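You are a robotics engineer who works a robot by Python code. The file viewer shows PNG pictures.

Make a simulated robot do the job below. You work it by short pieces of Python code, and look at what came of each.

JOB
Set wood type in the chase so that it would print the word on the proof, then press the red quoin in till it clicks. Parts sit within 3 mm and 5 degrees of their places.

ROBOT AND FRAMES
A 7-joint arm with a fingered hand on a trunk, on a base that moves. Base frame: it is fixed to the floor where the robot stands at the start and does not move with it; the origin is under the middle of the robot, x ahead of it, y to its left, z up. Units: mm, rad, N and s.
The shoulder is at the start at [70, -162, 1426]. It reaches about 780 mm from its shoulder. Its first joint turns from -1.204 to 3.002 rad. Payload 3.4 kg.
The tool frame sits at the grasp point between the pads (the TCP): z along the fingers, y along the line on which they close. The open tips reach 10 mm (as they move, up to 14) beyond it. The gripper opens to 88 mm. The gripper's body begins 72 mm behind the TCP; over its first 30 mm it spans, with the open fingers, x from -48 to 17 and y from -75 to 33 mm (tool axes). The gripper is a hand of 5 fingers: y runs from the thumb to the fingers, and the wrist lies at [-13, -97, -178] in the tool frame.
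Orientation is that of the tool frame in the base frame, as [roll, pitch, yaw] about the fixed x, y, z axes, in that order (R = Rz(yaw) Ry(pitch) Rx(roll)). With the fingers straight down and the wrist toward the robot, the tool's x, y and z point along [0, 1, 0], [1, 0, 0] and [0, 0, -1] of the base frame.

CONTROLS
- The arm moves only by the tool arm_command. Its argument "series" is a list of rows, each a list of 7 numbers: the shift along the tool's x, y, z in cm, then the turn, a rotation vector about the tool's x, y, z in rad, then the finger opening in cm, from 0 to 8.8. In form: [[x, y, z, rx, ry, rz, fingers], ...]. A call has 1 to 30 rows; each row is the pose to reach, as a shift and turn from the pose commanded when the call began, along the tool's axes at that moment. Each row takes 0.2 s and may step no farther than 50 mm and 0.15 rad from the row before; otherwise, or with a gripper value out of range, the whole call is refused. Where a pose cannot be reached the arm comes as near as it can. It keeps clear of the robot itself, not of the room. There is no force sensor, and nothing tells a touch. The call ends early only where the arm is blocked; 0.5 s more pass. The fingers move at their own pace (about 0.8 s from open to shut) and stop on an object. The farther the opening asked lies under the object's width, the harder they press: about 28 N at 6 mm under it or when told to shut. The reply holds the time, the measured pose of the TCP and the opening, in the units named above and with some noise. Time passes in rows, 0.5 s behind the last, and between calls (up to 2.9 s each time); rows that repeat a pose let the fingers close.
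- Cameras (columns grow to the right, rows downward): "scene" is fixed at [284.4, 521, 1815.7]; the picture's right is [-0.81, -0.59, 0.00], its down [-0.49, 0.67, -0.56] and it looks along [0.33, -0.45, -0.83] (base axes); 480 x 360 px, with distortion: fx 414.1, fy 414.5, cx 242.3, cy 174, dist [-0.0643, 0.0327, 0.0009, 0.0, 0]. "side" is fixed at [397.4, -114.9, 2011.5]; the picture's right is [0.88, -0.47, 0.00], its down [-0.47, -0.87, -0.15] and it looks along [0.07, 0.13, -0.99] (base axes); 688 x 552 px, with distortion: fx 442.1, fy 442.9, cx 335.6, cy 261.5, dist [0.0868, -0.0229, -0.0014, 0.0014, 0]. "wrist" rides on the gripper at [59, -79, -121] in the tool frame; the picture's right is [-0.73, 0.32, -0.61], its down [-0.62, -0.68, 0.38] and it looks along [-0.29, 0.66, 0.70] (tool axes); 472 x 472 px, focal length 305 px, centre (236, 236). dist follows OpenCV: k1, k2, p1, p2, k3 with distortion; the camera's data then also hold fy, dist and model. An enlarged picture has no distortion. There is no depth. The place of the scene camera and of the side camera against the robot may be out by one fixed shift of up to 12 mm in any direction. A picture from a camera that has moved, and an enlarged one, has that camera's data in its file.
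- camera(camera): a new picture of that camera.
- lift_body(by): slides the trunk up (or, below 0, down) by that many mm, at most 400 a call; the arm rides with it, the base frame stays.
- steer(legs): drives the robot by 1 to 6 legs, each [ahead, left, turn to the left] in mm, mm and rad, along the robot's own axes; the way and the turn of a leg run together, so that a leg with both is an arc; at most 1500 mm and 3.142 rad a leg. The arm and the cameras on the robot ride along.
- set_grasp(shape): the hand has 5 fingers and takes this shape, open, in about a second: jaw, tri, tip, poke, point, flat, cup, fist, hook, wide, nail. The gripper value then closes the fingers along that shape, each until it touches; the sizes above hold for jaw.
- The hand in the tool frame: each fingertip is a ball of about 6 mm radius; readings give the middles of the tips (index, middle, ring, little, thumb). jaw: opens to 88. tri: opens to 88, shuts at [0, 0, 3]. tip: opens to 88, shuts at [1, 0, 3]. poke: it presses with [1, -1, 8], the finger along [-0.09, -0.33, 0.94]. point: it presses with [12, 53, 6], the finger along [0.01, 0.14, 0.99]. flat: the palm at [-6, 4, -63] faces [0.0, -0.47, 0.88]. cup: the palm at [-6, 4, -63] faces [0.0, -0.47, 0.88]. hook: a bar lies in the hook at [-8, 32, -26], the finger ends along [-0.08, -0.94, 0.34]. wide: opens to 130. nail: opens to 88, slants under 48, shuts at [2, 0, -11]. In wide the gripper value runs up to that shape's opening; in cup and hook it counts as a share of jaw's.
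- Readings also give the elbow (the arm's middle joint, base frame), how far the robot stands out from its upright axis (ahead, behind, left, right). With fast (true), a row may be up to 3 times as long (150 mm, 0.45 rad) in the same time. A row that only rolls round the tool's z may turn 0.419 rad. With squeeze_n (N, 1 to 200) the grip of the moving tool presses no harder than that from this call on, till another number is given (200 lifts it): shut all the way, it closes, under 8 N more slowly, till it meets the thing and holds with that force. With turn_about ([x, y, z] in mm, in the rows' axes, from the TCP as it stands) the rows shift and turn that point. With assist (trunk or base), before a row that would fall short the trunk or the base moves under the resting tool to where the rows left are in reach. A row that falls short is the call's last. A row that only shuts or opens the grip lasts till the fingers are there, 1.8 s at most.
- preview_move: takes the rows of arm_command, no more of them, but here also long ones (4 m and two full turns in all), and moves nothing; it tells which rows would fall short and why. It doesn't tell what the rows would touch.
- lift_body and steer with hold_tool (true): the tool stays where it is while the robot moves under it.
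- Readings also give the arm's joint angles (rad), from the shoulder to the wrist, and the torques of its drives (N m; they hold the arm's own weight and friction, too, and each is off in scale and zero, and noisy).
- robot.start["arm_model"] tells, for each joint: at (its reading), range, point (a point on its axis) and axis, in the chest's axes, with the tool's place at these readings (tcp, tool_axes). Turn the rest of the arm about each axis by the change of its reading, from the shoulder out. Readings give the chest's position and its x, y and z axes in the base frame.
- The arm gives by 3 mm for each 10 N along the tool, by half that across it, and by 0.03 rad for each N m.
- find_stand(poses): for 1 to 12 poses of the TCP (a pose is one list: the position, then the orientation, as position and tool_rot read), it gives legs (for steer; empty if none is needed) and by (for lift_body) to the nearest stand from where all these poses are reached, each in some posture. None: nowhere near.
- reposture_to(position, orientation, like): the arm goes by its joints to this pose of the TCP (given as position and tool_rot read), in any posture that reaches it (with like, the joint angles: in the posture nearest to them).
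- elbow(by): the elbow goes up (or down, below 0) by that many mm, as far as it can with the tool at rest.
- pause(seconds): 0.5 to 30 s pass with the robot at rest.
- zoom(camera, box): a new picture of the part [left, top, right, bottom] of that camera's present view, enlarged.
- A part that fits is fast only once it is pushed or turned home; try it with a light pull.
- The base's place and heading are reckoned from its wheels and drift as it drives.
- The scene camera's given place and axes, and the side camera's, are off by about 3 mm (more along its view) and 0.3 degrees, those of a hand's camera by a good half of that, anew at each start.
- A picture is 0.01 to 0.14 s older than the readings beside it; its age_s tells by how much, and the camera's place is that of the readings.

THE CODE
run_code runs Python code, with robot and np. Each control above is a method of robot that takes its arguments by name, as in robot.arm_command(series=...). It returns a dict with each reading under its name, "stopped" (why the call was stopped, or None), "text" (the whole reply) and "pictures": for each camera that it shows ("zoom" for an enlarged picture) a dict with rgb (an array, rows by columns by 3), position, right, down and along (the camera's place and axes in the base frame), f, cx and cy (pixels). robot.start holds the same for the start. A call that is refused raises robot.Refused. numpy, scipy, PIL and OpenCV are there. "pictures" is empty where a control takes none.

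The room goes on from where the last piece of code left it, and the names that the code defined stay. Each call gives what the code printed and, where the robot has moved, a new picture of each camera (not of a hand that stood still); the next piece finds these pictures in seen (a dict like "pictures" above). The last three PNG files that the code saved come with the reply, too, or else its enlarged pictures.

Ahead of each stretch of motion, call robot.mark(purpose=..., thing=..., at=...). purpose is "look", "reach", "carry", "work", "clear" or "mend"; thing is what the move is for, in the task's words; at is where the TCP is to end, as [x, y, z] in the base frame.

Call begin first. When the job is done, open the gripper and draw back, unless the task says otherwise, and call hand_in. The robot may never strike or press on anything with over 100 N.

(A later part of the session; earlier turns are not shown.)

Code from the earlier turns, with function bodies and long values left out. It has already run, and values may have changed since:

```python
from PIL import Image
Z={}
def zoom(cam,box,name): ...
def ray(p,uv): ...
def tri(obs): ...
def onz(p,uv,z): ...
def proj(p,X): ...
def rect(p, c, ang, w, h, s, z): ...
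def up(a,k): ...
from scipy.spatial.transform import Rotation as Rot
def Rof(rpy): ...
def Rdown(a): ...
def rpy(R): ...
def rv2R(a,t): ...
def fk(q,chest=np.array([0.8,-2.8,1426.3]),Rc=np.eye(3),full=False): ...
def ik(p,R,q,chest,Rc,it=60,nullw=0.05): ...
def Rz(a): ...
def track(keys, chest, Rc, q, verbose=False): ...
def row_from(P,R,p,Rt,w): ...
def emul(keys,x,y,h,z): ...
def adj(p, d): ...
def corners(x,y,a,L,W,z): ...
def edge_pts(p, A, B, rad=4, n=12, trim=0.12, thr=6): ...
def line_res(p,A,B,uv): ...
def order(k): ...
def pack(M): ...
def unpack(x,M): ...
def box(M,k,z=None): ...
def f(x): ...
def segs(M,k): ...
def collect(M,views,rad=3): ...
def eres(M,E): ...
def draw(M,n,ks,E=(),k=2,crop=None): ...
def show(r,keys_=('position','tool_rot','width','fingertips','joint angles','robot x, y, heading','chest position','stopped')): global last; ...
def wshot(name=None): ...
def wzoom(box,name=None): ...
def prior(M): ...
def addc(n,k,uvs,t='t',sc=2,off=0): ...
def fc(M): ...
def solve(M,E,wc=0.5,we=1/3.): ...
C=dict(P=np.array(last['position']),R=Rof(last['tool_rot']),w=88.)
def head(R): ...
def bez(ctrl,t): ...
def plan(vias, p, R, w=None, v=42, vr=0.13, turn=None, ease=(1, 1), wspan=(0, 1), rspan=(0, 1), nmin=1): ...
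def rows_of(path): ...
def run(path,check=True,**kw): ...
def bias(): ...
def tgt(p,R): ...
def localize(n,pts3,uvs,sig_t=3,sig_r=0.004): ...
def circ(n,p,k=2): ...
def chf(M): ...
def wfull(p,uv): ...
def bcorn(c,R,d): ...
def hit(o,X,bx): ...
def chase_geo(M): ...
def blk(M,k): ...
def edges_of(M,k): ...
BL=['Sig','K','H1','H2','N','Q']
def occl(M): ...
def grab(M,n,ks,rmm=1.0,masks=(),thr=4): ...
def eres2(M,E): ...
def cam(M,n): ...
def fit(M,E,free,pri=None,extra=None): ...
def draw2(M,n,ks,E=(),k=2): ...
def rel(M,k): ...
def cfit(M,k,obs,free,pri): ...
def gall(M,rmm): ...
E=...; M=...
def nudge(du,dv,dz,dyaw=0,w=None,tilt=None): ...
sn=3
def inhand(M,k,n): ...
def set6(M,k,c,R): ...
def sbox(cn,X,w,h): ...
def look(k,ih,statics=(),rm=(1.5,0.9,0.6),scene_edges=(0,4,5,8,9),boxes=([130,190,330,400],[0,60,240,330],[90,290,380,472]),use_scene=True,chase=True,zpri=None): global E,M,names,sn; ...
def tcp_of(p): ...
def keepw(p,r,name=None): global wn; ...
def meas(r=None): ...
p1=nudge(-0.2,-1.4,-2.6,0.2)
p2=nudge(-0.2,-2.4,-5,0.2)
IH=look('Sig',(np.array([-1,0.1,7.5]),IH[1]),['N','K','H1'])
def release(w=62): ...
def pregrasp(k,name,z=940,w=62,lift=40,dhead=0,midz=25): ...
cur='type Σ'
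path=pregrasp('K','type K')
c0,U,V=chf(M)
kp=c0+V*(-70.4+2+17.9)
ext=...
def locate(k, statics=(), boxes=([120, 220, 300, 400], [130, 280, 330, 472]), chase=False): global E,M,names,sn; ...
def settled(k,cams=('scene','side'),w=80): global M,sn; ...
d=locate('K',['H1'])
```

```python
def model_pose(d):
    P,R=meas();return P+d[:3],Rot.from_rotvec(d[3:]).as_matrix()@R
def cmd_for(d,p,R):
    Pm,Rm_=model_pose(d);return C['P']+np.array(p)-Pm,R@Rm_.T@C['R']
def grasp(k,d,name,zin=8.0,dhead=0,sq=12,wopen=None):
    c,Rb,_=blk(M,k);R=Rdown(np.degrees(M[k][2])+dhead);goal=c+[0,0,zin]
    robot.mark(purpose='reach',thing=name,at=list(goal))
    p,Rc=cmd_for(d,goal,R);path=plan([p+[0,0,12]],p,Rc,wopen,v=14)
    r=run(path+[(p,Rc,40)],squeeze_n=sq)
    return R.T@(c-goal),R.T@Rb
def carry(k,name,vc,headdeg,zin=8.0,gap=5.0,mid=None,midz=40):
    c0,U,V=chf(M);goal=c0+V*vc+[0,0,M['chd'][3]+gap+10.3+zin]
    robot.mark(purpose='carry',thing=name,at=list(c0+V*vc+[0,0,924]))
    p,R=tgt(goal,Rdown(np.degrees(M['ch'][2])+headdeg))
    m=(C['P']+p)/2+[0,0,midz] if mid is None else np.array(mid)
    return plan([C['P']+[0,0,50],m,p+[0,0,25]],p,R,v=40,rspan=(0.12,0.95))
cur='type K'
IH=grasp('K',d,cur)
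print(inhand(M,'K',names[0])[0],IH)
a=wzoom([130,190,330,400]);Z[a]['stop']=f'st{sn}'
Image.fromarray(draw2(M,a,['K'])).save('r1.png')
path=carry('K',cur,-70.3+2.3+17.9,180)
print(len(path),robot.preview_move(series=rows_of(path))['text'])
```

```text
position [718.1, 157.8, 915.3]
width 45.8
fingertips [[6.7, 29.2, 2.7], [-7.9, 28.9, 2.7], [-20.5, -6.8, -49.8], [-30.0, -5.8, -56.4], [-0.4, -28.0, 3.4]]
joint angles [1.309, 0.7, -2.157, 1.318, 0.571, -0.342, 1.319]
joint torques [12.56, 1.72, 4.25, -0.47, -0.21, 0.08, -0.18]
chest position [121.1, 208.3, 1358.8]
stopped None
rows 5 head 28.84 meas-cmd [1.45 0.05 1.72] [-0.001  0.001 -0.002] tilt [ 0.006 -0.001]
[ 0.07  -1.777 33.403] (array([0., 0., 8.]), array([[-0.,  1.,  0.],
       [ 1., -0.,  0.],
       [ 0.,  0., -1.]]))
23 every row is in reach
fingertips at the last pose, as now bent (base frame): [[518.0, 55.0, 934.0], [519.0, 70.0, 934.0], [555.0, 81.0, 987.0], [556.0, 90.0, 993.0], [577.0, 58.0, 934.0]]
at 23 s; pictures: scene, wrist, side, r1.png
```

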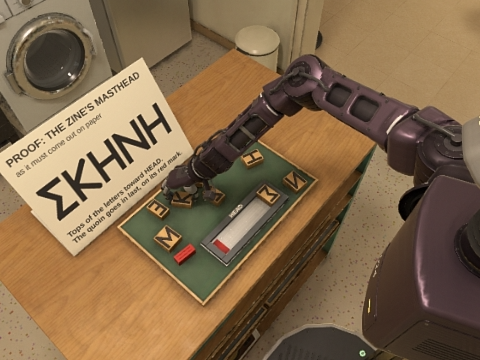

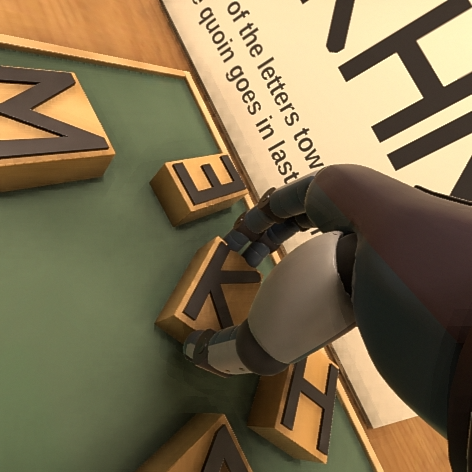

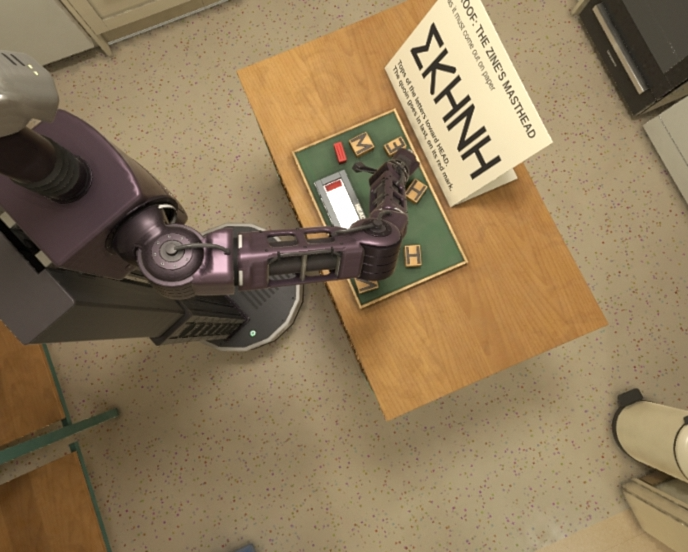

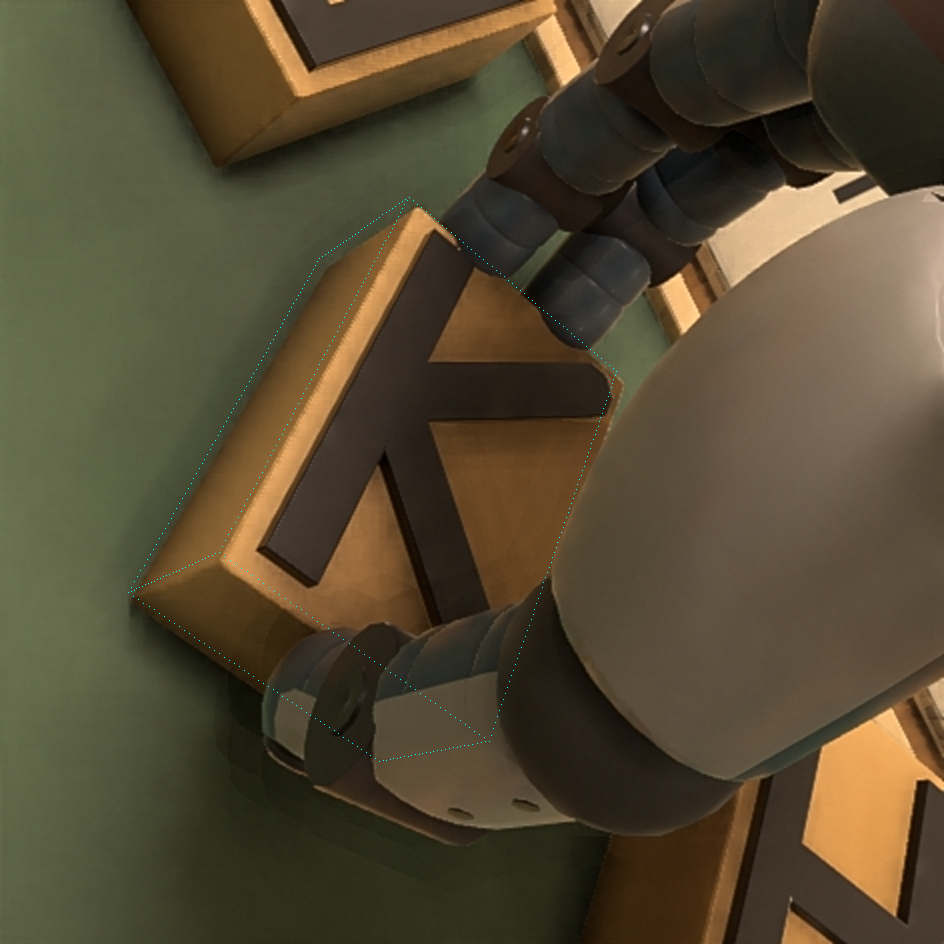

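```python
IH=(np.array([1.5,-0.1,8.6]),IH[1])
path=carry('K',cur,-70.3+2.3+17.9+1.5,180,zin=8.6)
r=run(path)
IH=look('K',IH,['Sig','Q'],rm=(2.5,1.5,0.9,0.6),use_scene=False)
Image.fromarray(np.hstack([draw2(M,n,['chase','K','Sig','Q'],E) for n in names[1:]])).save('r2.png')
```

```text
position [547.3, 61.9, 937.1]
width 45.1
fingertips [[6.7, 29.2, 2.7], [-6.8, 28.3, 3.5], [-21.7, -4.3, -55.7], [-31.3, -5.8, -58.8], [-0.4, -28.0, 3.4]]
joint angles [1.415, 0.768, -2.265, 1.367, -0.965, 1.22, 0.654]
joint torques [11.04, 1.6, 4.04, -1.37, 0.22, 0.44, -0.18]
chest position [121.0, 208.1, 1358.7]
stopped None
rows 23 head 175.61 meas-cmd [-0.31  0.38  0.04] [-0.003 -0.001 -0.001] tilt [ 0.002 -0.001]
st8 [-1.547  0.29  -5.093 -0.006  0.008  0.013]
K centre u,v -2.43 -49.68 yaw -179.52 tilt(u,v) deg [0.67 1.2 ]
 bottom [[-27.64, -67.99, 915.2], [22.83, -67.57, 914.6], [22.53, -31.79, 913.85], [-27.94, -32.22, 914.45]]
 in hand [ 1.39 -0.93  6.52] rms 0.26 edges [('w', 0, 18), ('w', 1, 3), ('w', 4, 18), ('w', 5, 5), ('w', 8, 5), ('w', 9, 6)]
at 28 s; pictures: scene, wrist, side, r1.png, r2.png
```

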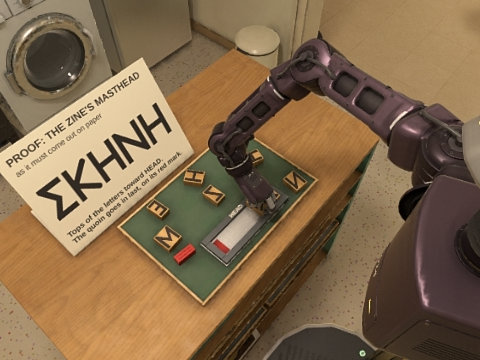

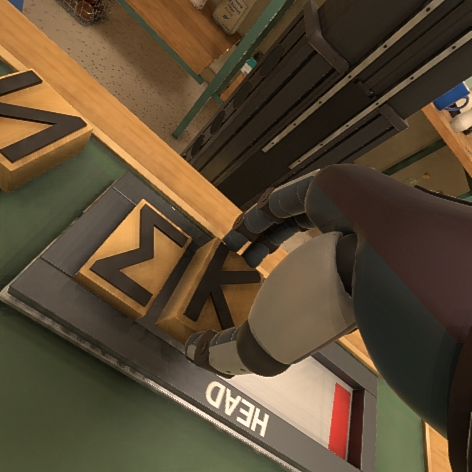

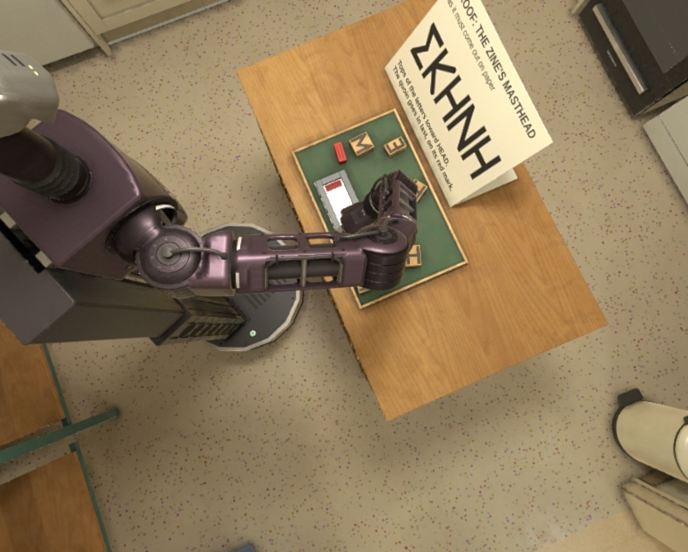

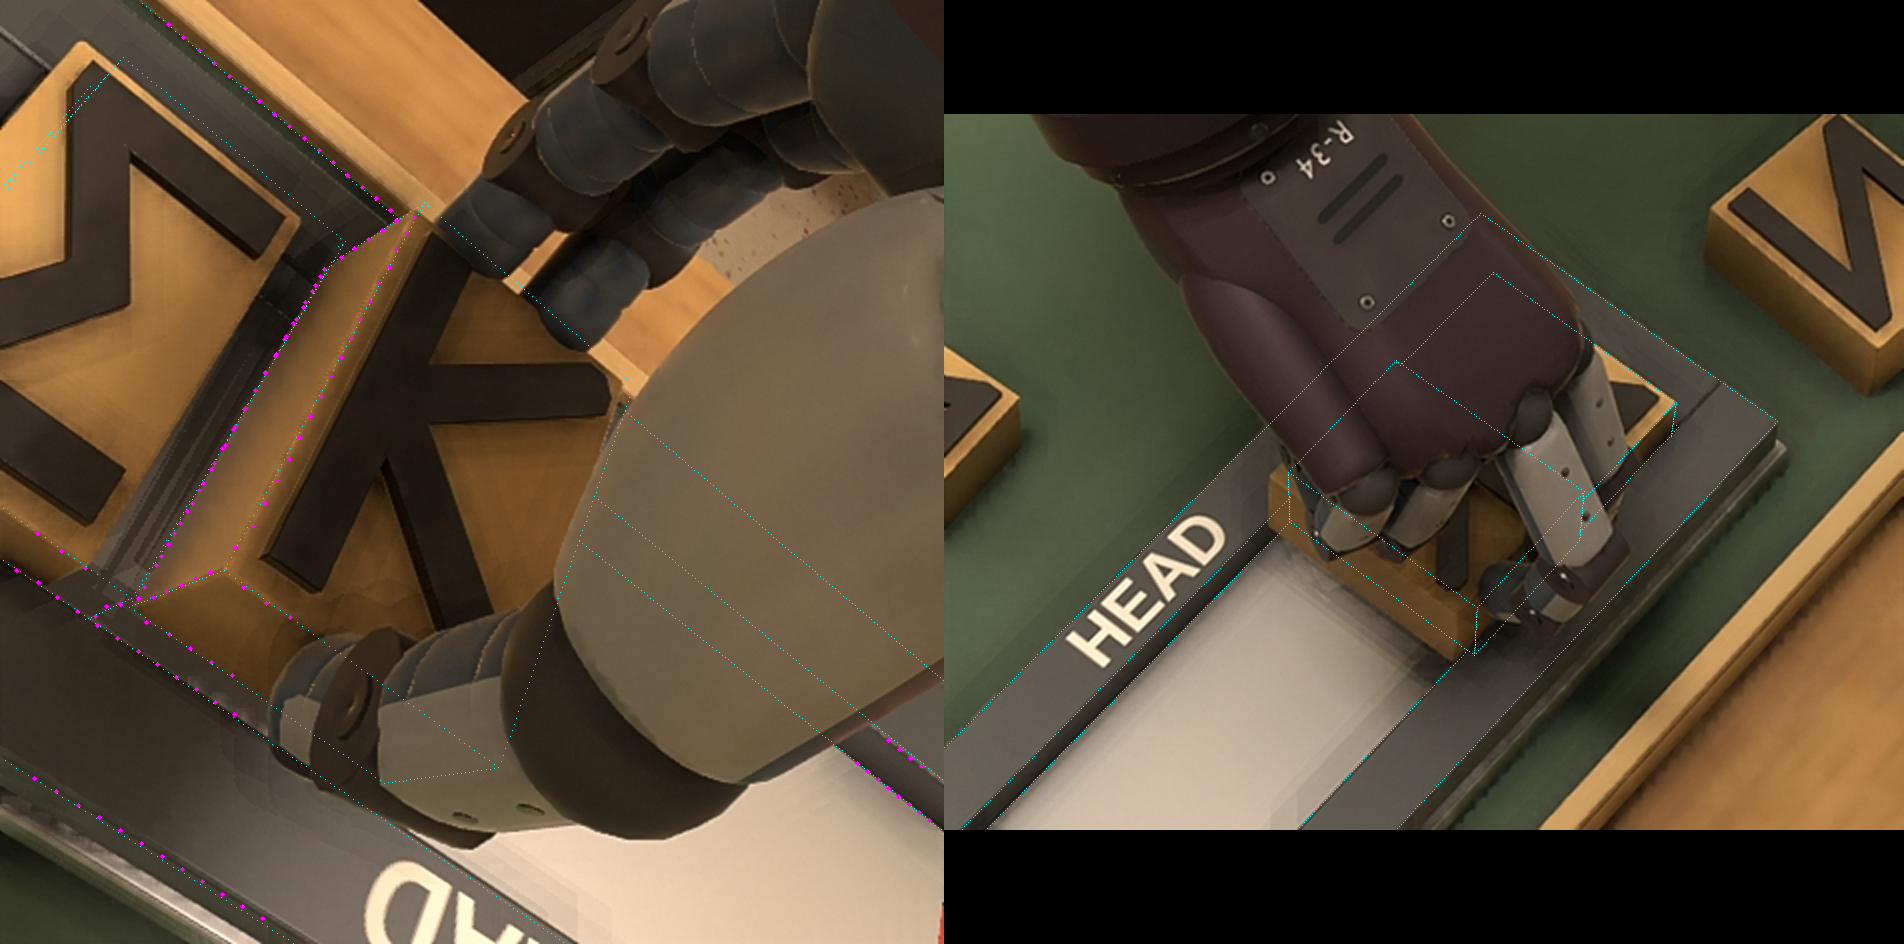

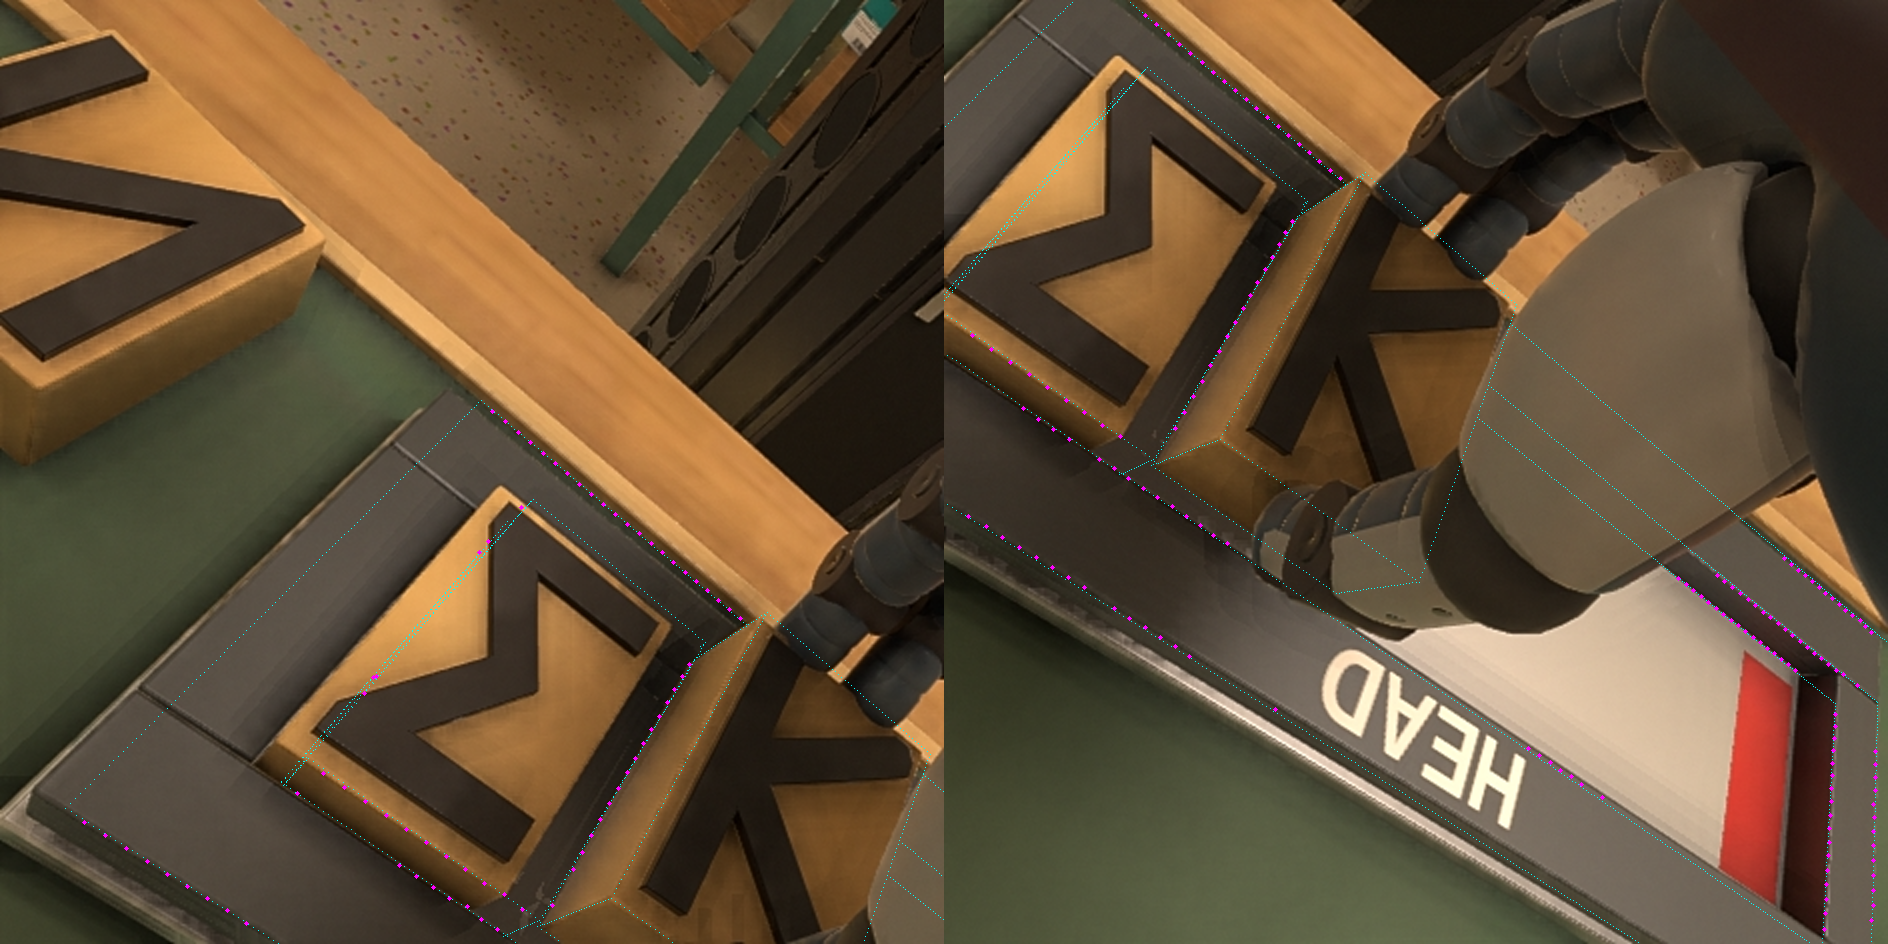

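```python
def seed(M,g,obs,held=None,pri6=None):
    def ex(Mx):
        r=[]
        for n,k,i,uv in obs:
            X=box(Mx,k)[i] if k.startswith('chase') else bcorn(*blk(Mx,k))[i]
            r.append((proj(cam(Mx,n),X)[0]-np.array(uv)/2)/1.0)
        return np.concatenate(r)
    pri={g:(np.zeros(6),np.array([3,3,2.,.005,.005,.005]))}
    if held:pri[held+'_6']=(pri6,np.array([4,4,4,.03,.03,.03]))
    Mn,s=fit(M,[],list(pri),pri,ex);print(ex(Mn).round(1));return Mn
g='st8';n0,n1,n2=names;cn=f'c_{sn}'
M[g]=np.zeros(6);P,R=meas();set6(M,'K',P+R@np.array([1.5,-0.1,8.6]),R@IH[1])
M=seed(M,g,[(n1,'Sig',2,(501,485)),(n1,'Sig',1,(671,622)),(n1,'Sig',3,(270,742)),(n1,'chase_out',2,(451,390)),(n1,'chase_out',3,(32,789)),(n2,'chase_in',1,(1836-944,676)),(n2,'chase_in',0,(1826-944,935)),
 (n0,'K',0,(415,209)),(n0,'K',1,(224,569)),(n0,'K',3,(623,385)),(n0,'K',4,(326,268)),(n0,'K',5,(137,603)),(cn,'K',2,(1269-944,478-114)),(cn,'K',6,(1268-944,526-114)),(cn,'K',7,(1457-944,659-114))],'K',M['K_6'].copy())
pri6=M['K_6'].copy()
for rmm in(1.0,0.6):
    E=sum([grab(M,n,['chase','Sig','N']+(['K'] if i==0 else []),rmm) for i,n in enumerate(names)],[])+[e for e in grab(M,cn,['K'],rmm) if e[2] in(6,10,11)]
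    M,s=fit(M,E,[g,'K_6'],{g:(np.zeros(6),np.array([3,3,2,.004,.004,.004])),'K_6':(pri6,np.array([2,2,2,.03,.03,.03]))})
print(M[g]);rel(M,'K');print(inhand(M,'K',n0)[0]);E8=E
ks=['chase','K','Sig','N']
Image.fromarray(np.hstack([draw2(M,n0,ks,E),np.pad(draw2(M,cn,ks,E),((114,114),(0,0),(0,0)))])).save('r1.png')
Image.fromarray(np.hstack([draw2(M,n,ks,E) for n in names[1:]])).save('r2.png')
```

```text
[-1.3  0.6 -0.5  2.3  2.  -1.  -1.1 -0.6  2.2 -0.   1.3 -1.8 -0.6  3.   0.8 -0.5  0.1  0.   0.3 -0.2 -0.4 -0.2 -2.9  1.9  0.6 -0.2  0.6  0.2 -1.6  2.6]
[ 1.025  4.631  0.453  0.002 -0.004 -0.001]
K centre u,v -1.3 -44.31 yaw -179.58 tilt(u,v) deg [-0.22  1.25]
 bottom [[-26.37, -62.6, 917.65], [24.1, -62.23, 917.84], [23.85, -26.46, 917.05], [-26.63, -26.83, 916.87]]
[0.597 0.23  9.23 ]
at 28 s; pictures: r1.png, r2.png
```

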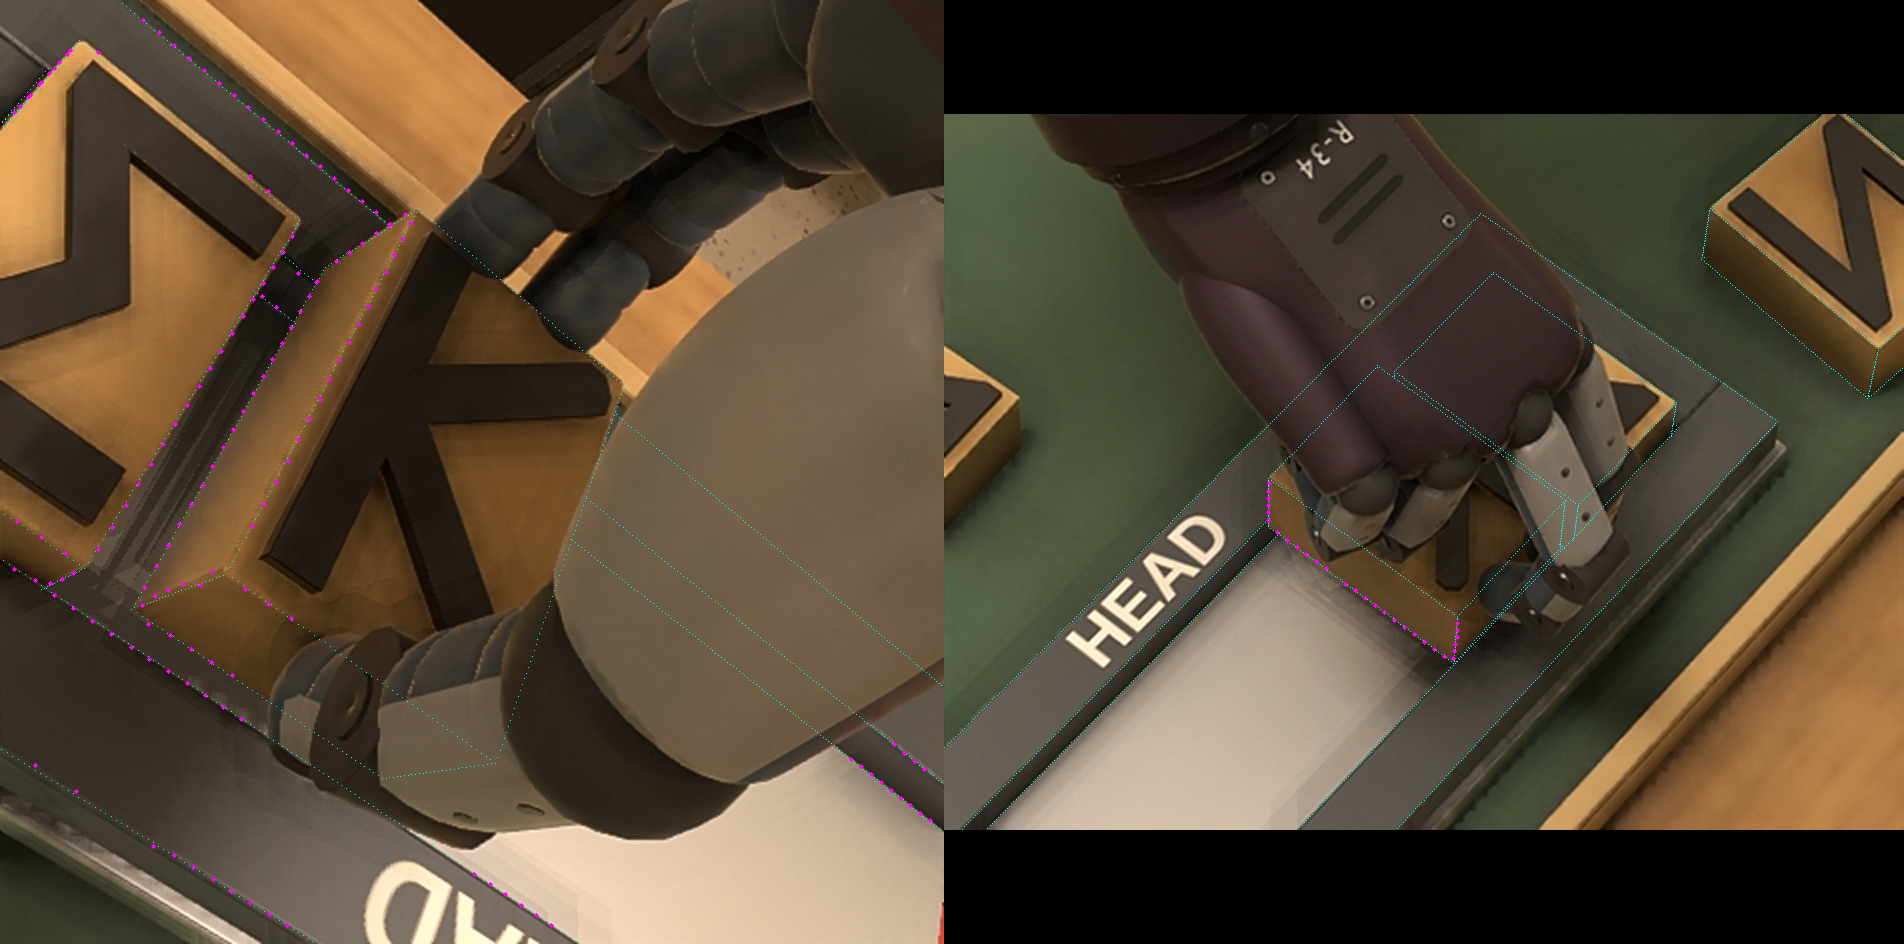

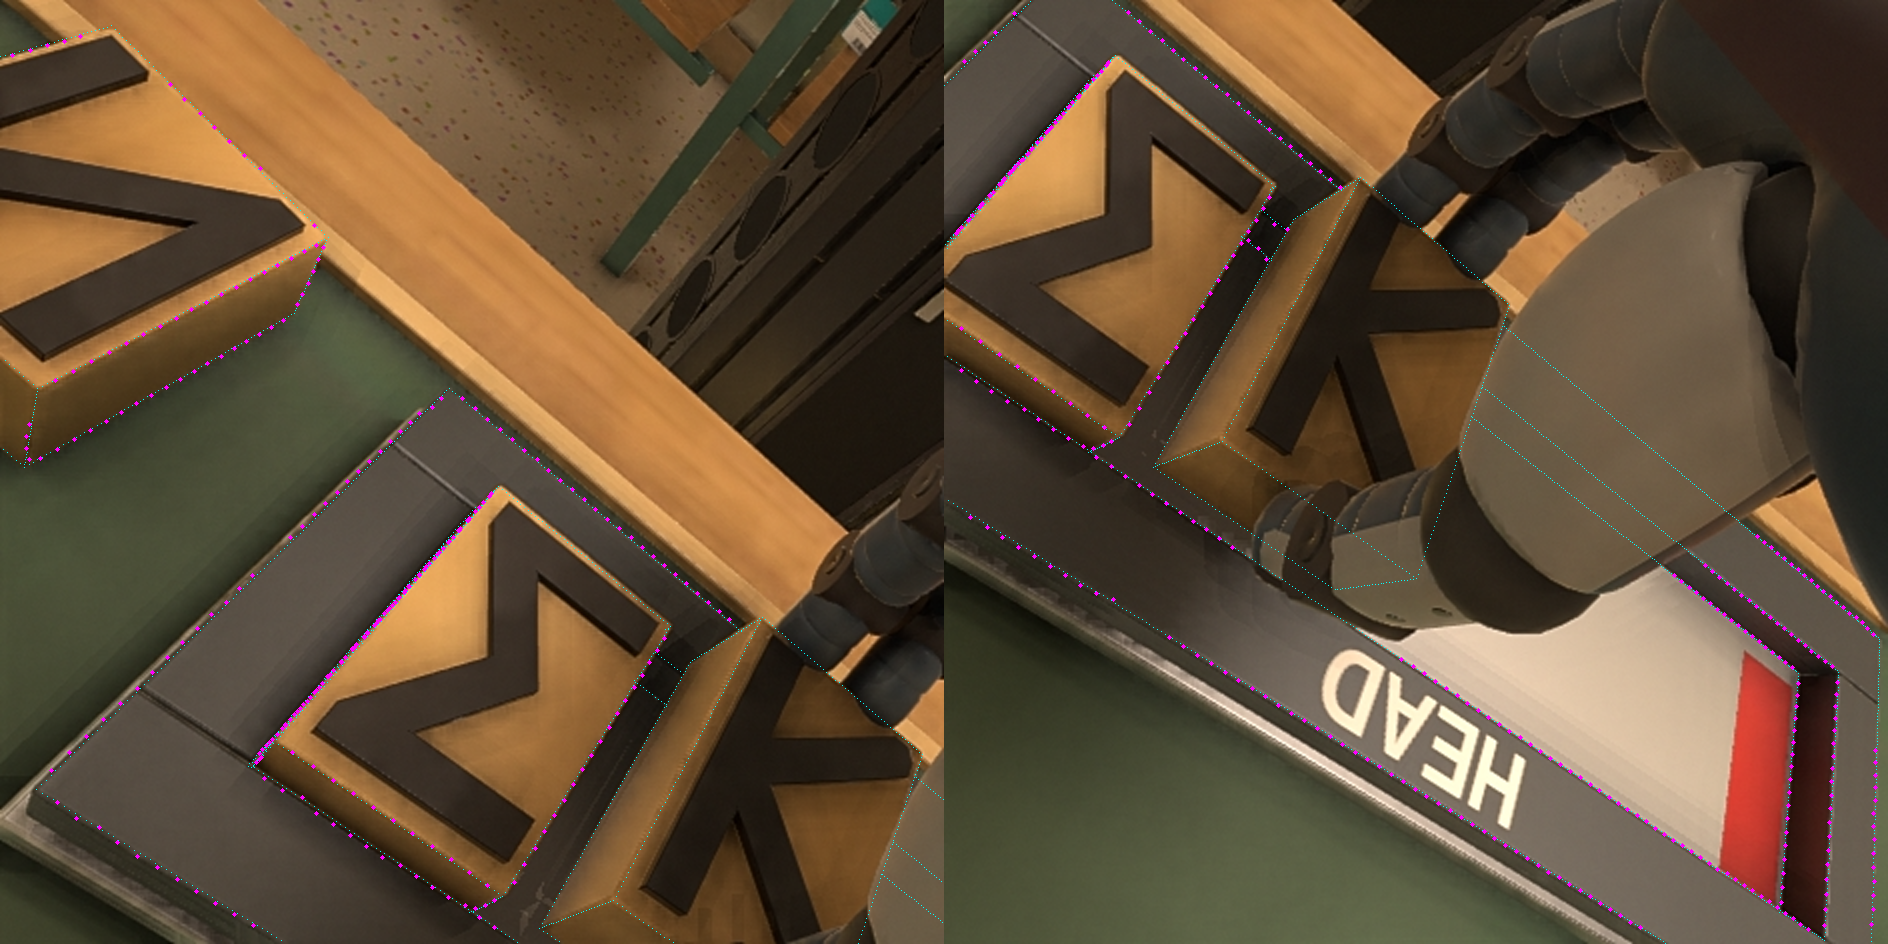

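```python
D0=np.zeros(6)
def look(k,ih,statics=(),rm=(1.5,0.9,0.6),scene_edges=(0,4,5,8,9),boxes=([130,190,330,400],[0,60,240,330],[90,290,380,472]),use_scene=True,d0=None,ihs=(1.5,1.5,1.5)):
    global M,sn,E,names
    sn+=1;g=f'st{sn}';names=[wzoom(b) for b in boxes]
    for n in names:Z[n]['stop']=g
    d0=np.zeros(6) if d0 is None else np.array(d0);M[g]=d0.copy();P,R=model_pose(d0);set6(M,k,P+R@ih[0],R@ih[1]);pri6=M[k+'_6'].copy()
    cn=f'c_{sn}';Z[cn]=robot.zoom(camera='scene',box=sbox('cF',P,80,60))['pictures']['zoom']
    for rmm in rm:
        E=sum([grab(M,n,['chase']+list(statics)+([k] if i==0 else []),rmm) for i,n in enumerate(names)],[])
        if use_scene:E+=[e for e in grab(M,cn,[k],rmm) if e[2] in scene_edges]
        M,s=fit(M,E,[g,k+'_6'],{g:(d0,np.array([1.,1,1,.003,.003,.003])),k+'_6':(pri6,np.array([5,5,5,.03,.03,.03]))},lambda Mx:(inhand(Mx,k,names[0])[0]-ih[0])/np.array(ihs))
    print(g,M[g]);rel(M,k);ih=inhand(M,k,names[0]);print(' in hand',ih[0].round(2),'rms',np.sqrt(np.mean(np.concatenate(eres2(M,E))**2)).round(2),'edges',[(e[0][0],e[2],len(e[3])) for e in E if e[1]==k])
    ks=['chase',k]+list(statics)
    Image.fromarray(np.hstack([draw2(M,names[0],ks,E),np.pad(draw2(M,cn,ks,E),((114,114),(0,0),(0,0)))])).save('r1.png')
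    return ih
IH=inhand(M,'K',n0)
r=run([nudge(1.3,-4.5,-0.3,-0.4),nudge(1.3,-5.6,-1.5,-0.4),nudge(1.3,-5.6,-4,-0.4),nudge(1.3,-5.6,-6.5,-0.4)])
IH=look('K',IH,['Sig','N'],scene_edges=(6,10,11),d0=M['st8'])
```

```text
position [549.5, 57.0, 930.7]
width 44.7
fingertips [[6.7, 29.2, 2.7], [-6.8, 28.3, 3.5], [-21.7, -4.3, -55.7], [-31.3, -5.8, -58.8], [-0.4, -28.0, 3.4]]
joint angles [1.393, 0.766, -2.26, 1.328, -0.958, 1.222, 0.628]
joint torques [11.24, 0.97, 3.35, -1.26, 0.11, 0.18, -0.22]
chest position [120.6, 208.1, 1358.7]
stopped None
rows 4 head 175.08 meas-cmd [1.86 0.91 0.85] [ 0.001  0.001 -0.003] tilt [-0.     0.002]
st9 [-0.472  3.867  0.225 -0.001 -0.004  0.001]
K centre u,v 0.03 -49.84 yaw 179.54 tilt(u,v) deg [-0.54  0.05]
 bottom [[-25.25, -67.54, 909.54], [25.22, -67.94, 910.01], [25.51, -32.16, 909.98], [-24.96, -31.76, 909.51]]
 in hand [ 0.38  0.88 10.9 ] rms 0.23 edges [('w', 0, 13), ('w', 1, 3), ('w', 3, 3), ('w', 8, 5), ('w', 9, 5), ('c', 6, 11), ('c', 10, 6), ('c', 11, 6)]
at 29 s; pictures: scene, wrist, side, r1.png
```

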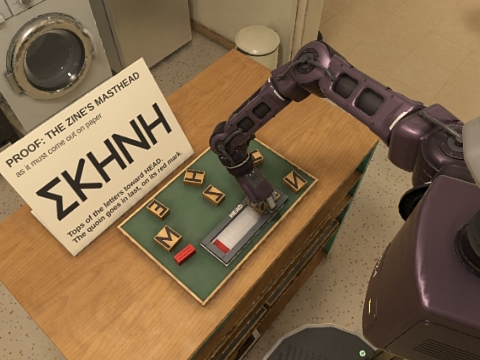

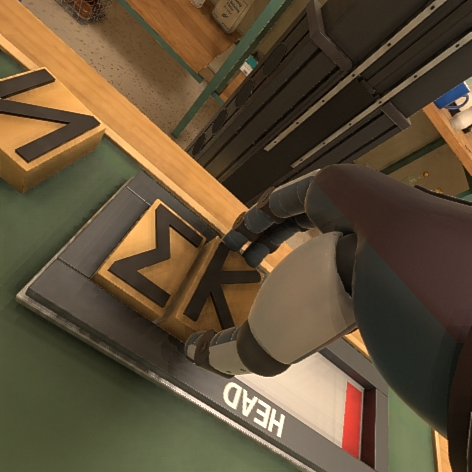

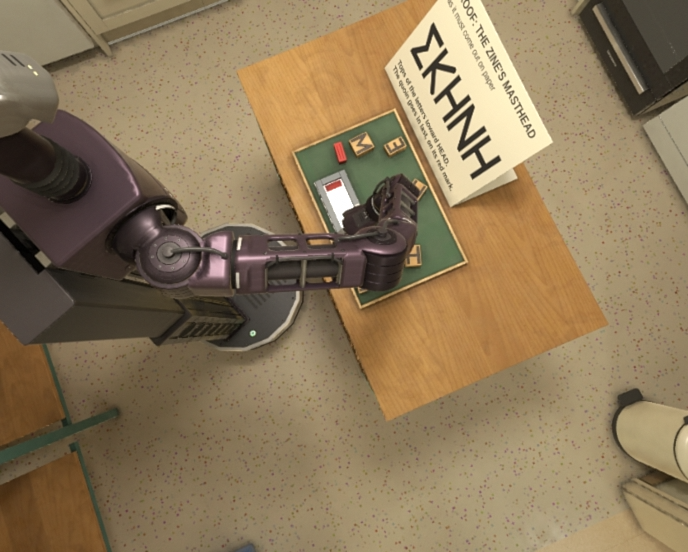

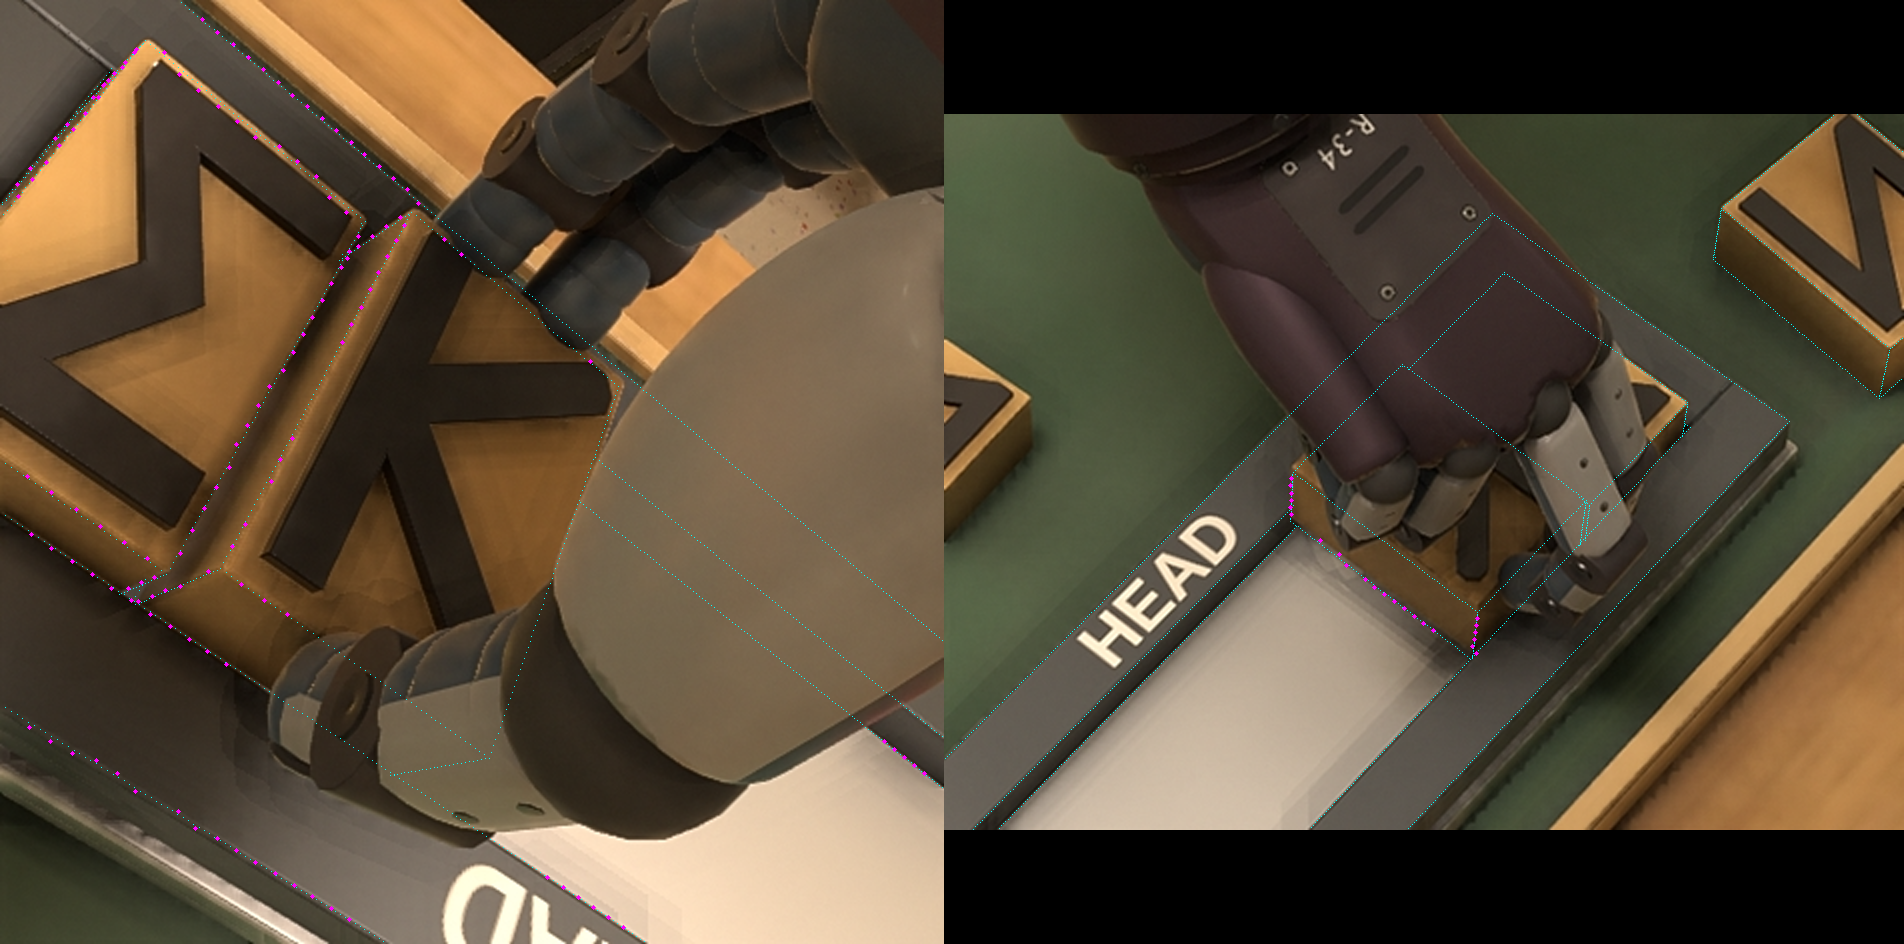

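```python
r=run([nudge(0,-1.3,-3,0.2),nudge(0,-2.2,-6,0.2)])
a=wzoom([130,190,330,400]);Image.fromarray(up(Z[a]['rgb'],2)).save('r3.png')
v=M['K_6'].copy();v[:3]+=-2.2*V;M['K_6']=v
release()
path=pregrasp('H2','type H',lift=45)
ext=[(np.array([*M['H2'][:2],915]),Rdown(65),60),(np.array([*M['H2'][:2],950]),Rdown(60),60),(kp+[3,37,935],Rdown(-3),60)]
print(len(path),robot.preview_move(series=rows_of(path+ext))['text'])
r=run(path)
if r:
    d=locate('H2',[],boxes=([120,220,300,400],[0,180,260,440]))
    settled('K',('scene',))
```

```text
position [548.2, 53.8, 926.0]
width 44.7
fingertips [[6.7, 29.2, 2.7], [-6.8, 28.3, 3.5], [-21.7, -4.3, -55.7], [-31.3, -5.8, -58.8], [-0.4, -28.0, 3.4]]
joint angles [1.379, 0.764, -2.258, 1.314, -0.958, 1.218, 0.614]
joint torques [11.2, 1.13, 3.11, -1.36, -0.01, 0.26, -0.19]
chest position [120.7, 208.1, 1358.7]
stopped None
rows 2 head 175.23 meas-cmd [0.2  1.91 1.72] [ 0.001  0.001 -0.004] tilt [0.    0.002]
position [548.1, 52.8, 925.1]
width 63.0
fingertips [[6.8, 36.4, 4.3], [-7.1, 37.2, 3.0], [-21.0, -5.0, -48.2], [-31.0, -6.0, -52.7], [0.0, -37.8, 3.5]]
joint angles [1.377, 0.766, -2.258, 1.314, -0.958, 1.216, 0.614]
joint torques [11.2, 1.75, 3.05, -0.54, 0.15, 0.35, -0.22]
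chest position [120.9, 208.1, 1358.7]
stopped None
rows 1 head 175.12 meas-cmd [0.48 0.37 1.23] [-0.001 -0.001 -0.006] tilt [0.001 0.001]
18 every row is in reach
fingertips at the last pose, as now bent (base frame): [[590.0, 102.0, 932.0], [589.0, 88.0, 933.0], [546.0, 76.0, 984.0], [545.0, 66.0, 989.0], [514.0, 99.0, 933.0]]
position [650.0, -54.4, 939.3]
width 63.0
fingertips [[6.8, 36.4, 4.3], [-7.1, 37.2, 3.0], [-20.9, -5.6, -46.9], [-29.8, -7.2, -52.2], [0.0, -37.8, 3.5]]
joint angles [1.243, 1.168, -2.084, 1.157, -0.316, 0.62, 1.396]
joint torques [7.92, 4.39, 3.96, -0.92, 0.22, 0.04, -0.2]
chest position [120.8, 207.1, 1359.6]
stopped None
rows 18 head 65.65 meas-cmd [-0.34 -0.71  0.97] [0.002 0.004 0.001] tilt [-0.004  0.002]
st10 [-5.113 -0.107  3.774 -0.001 -0.11  -0.002] rms 0.34
K centre u,v 0.51 -52.4 yaw -179.93 tilt(u,v) deg [-0.09  0.01]
 bottom [[-24.69, -70.32, 903.5], [25.79, -70.26, 903.58], [25.74, -34.48, 903.57], [-24.73, -34.54, 903.49]]
at 35 s; pictures: scene, wrist, side, r3.png, r1.png, r2.png
```

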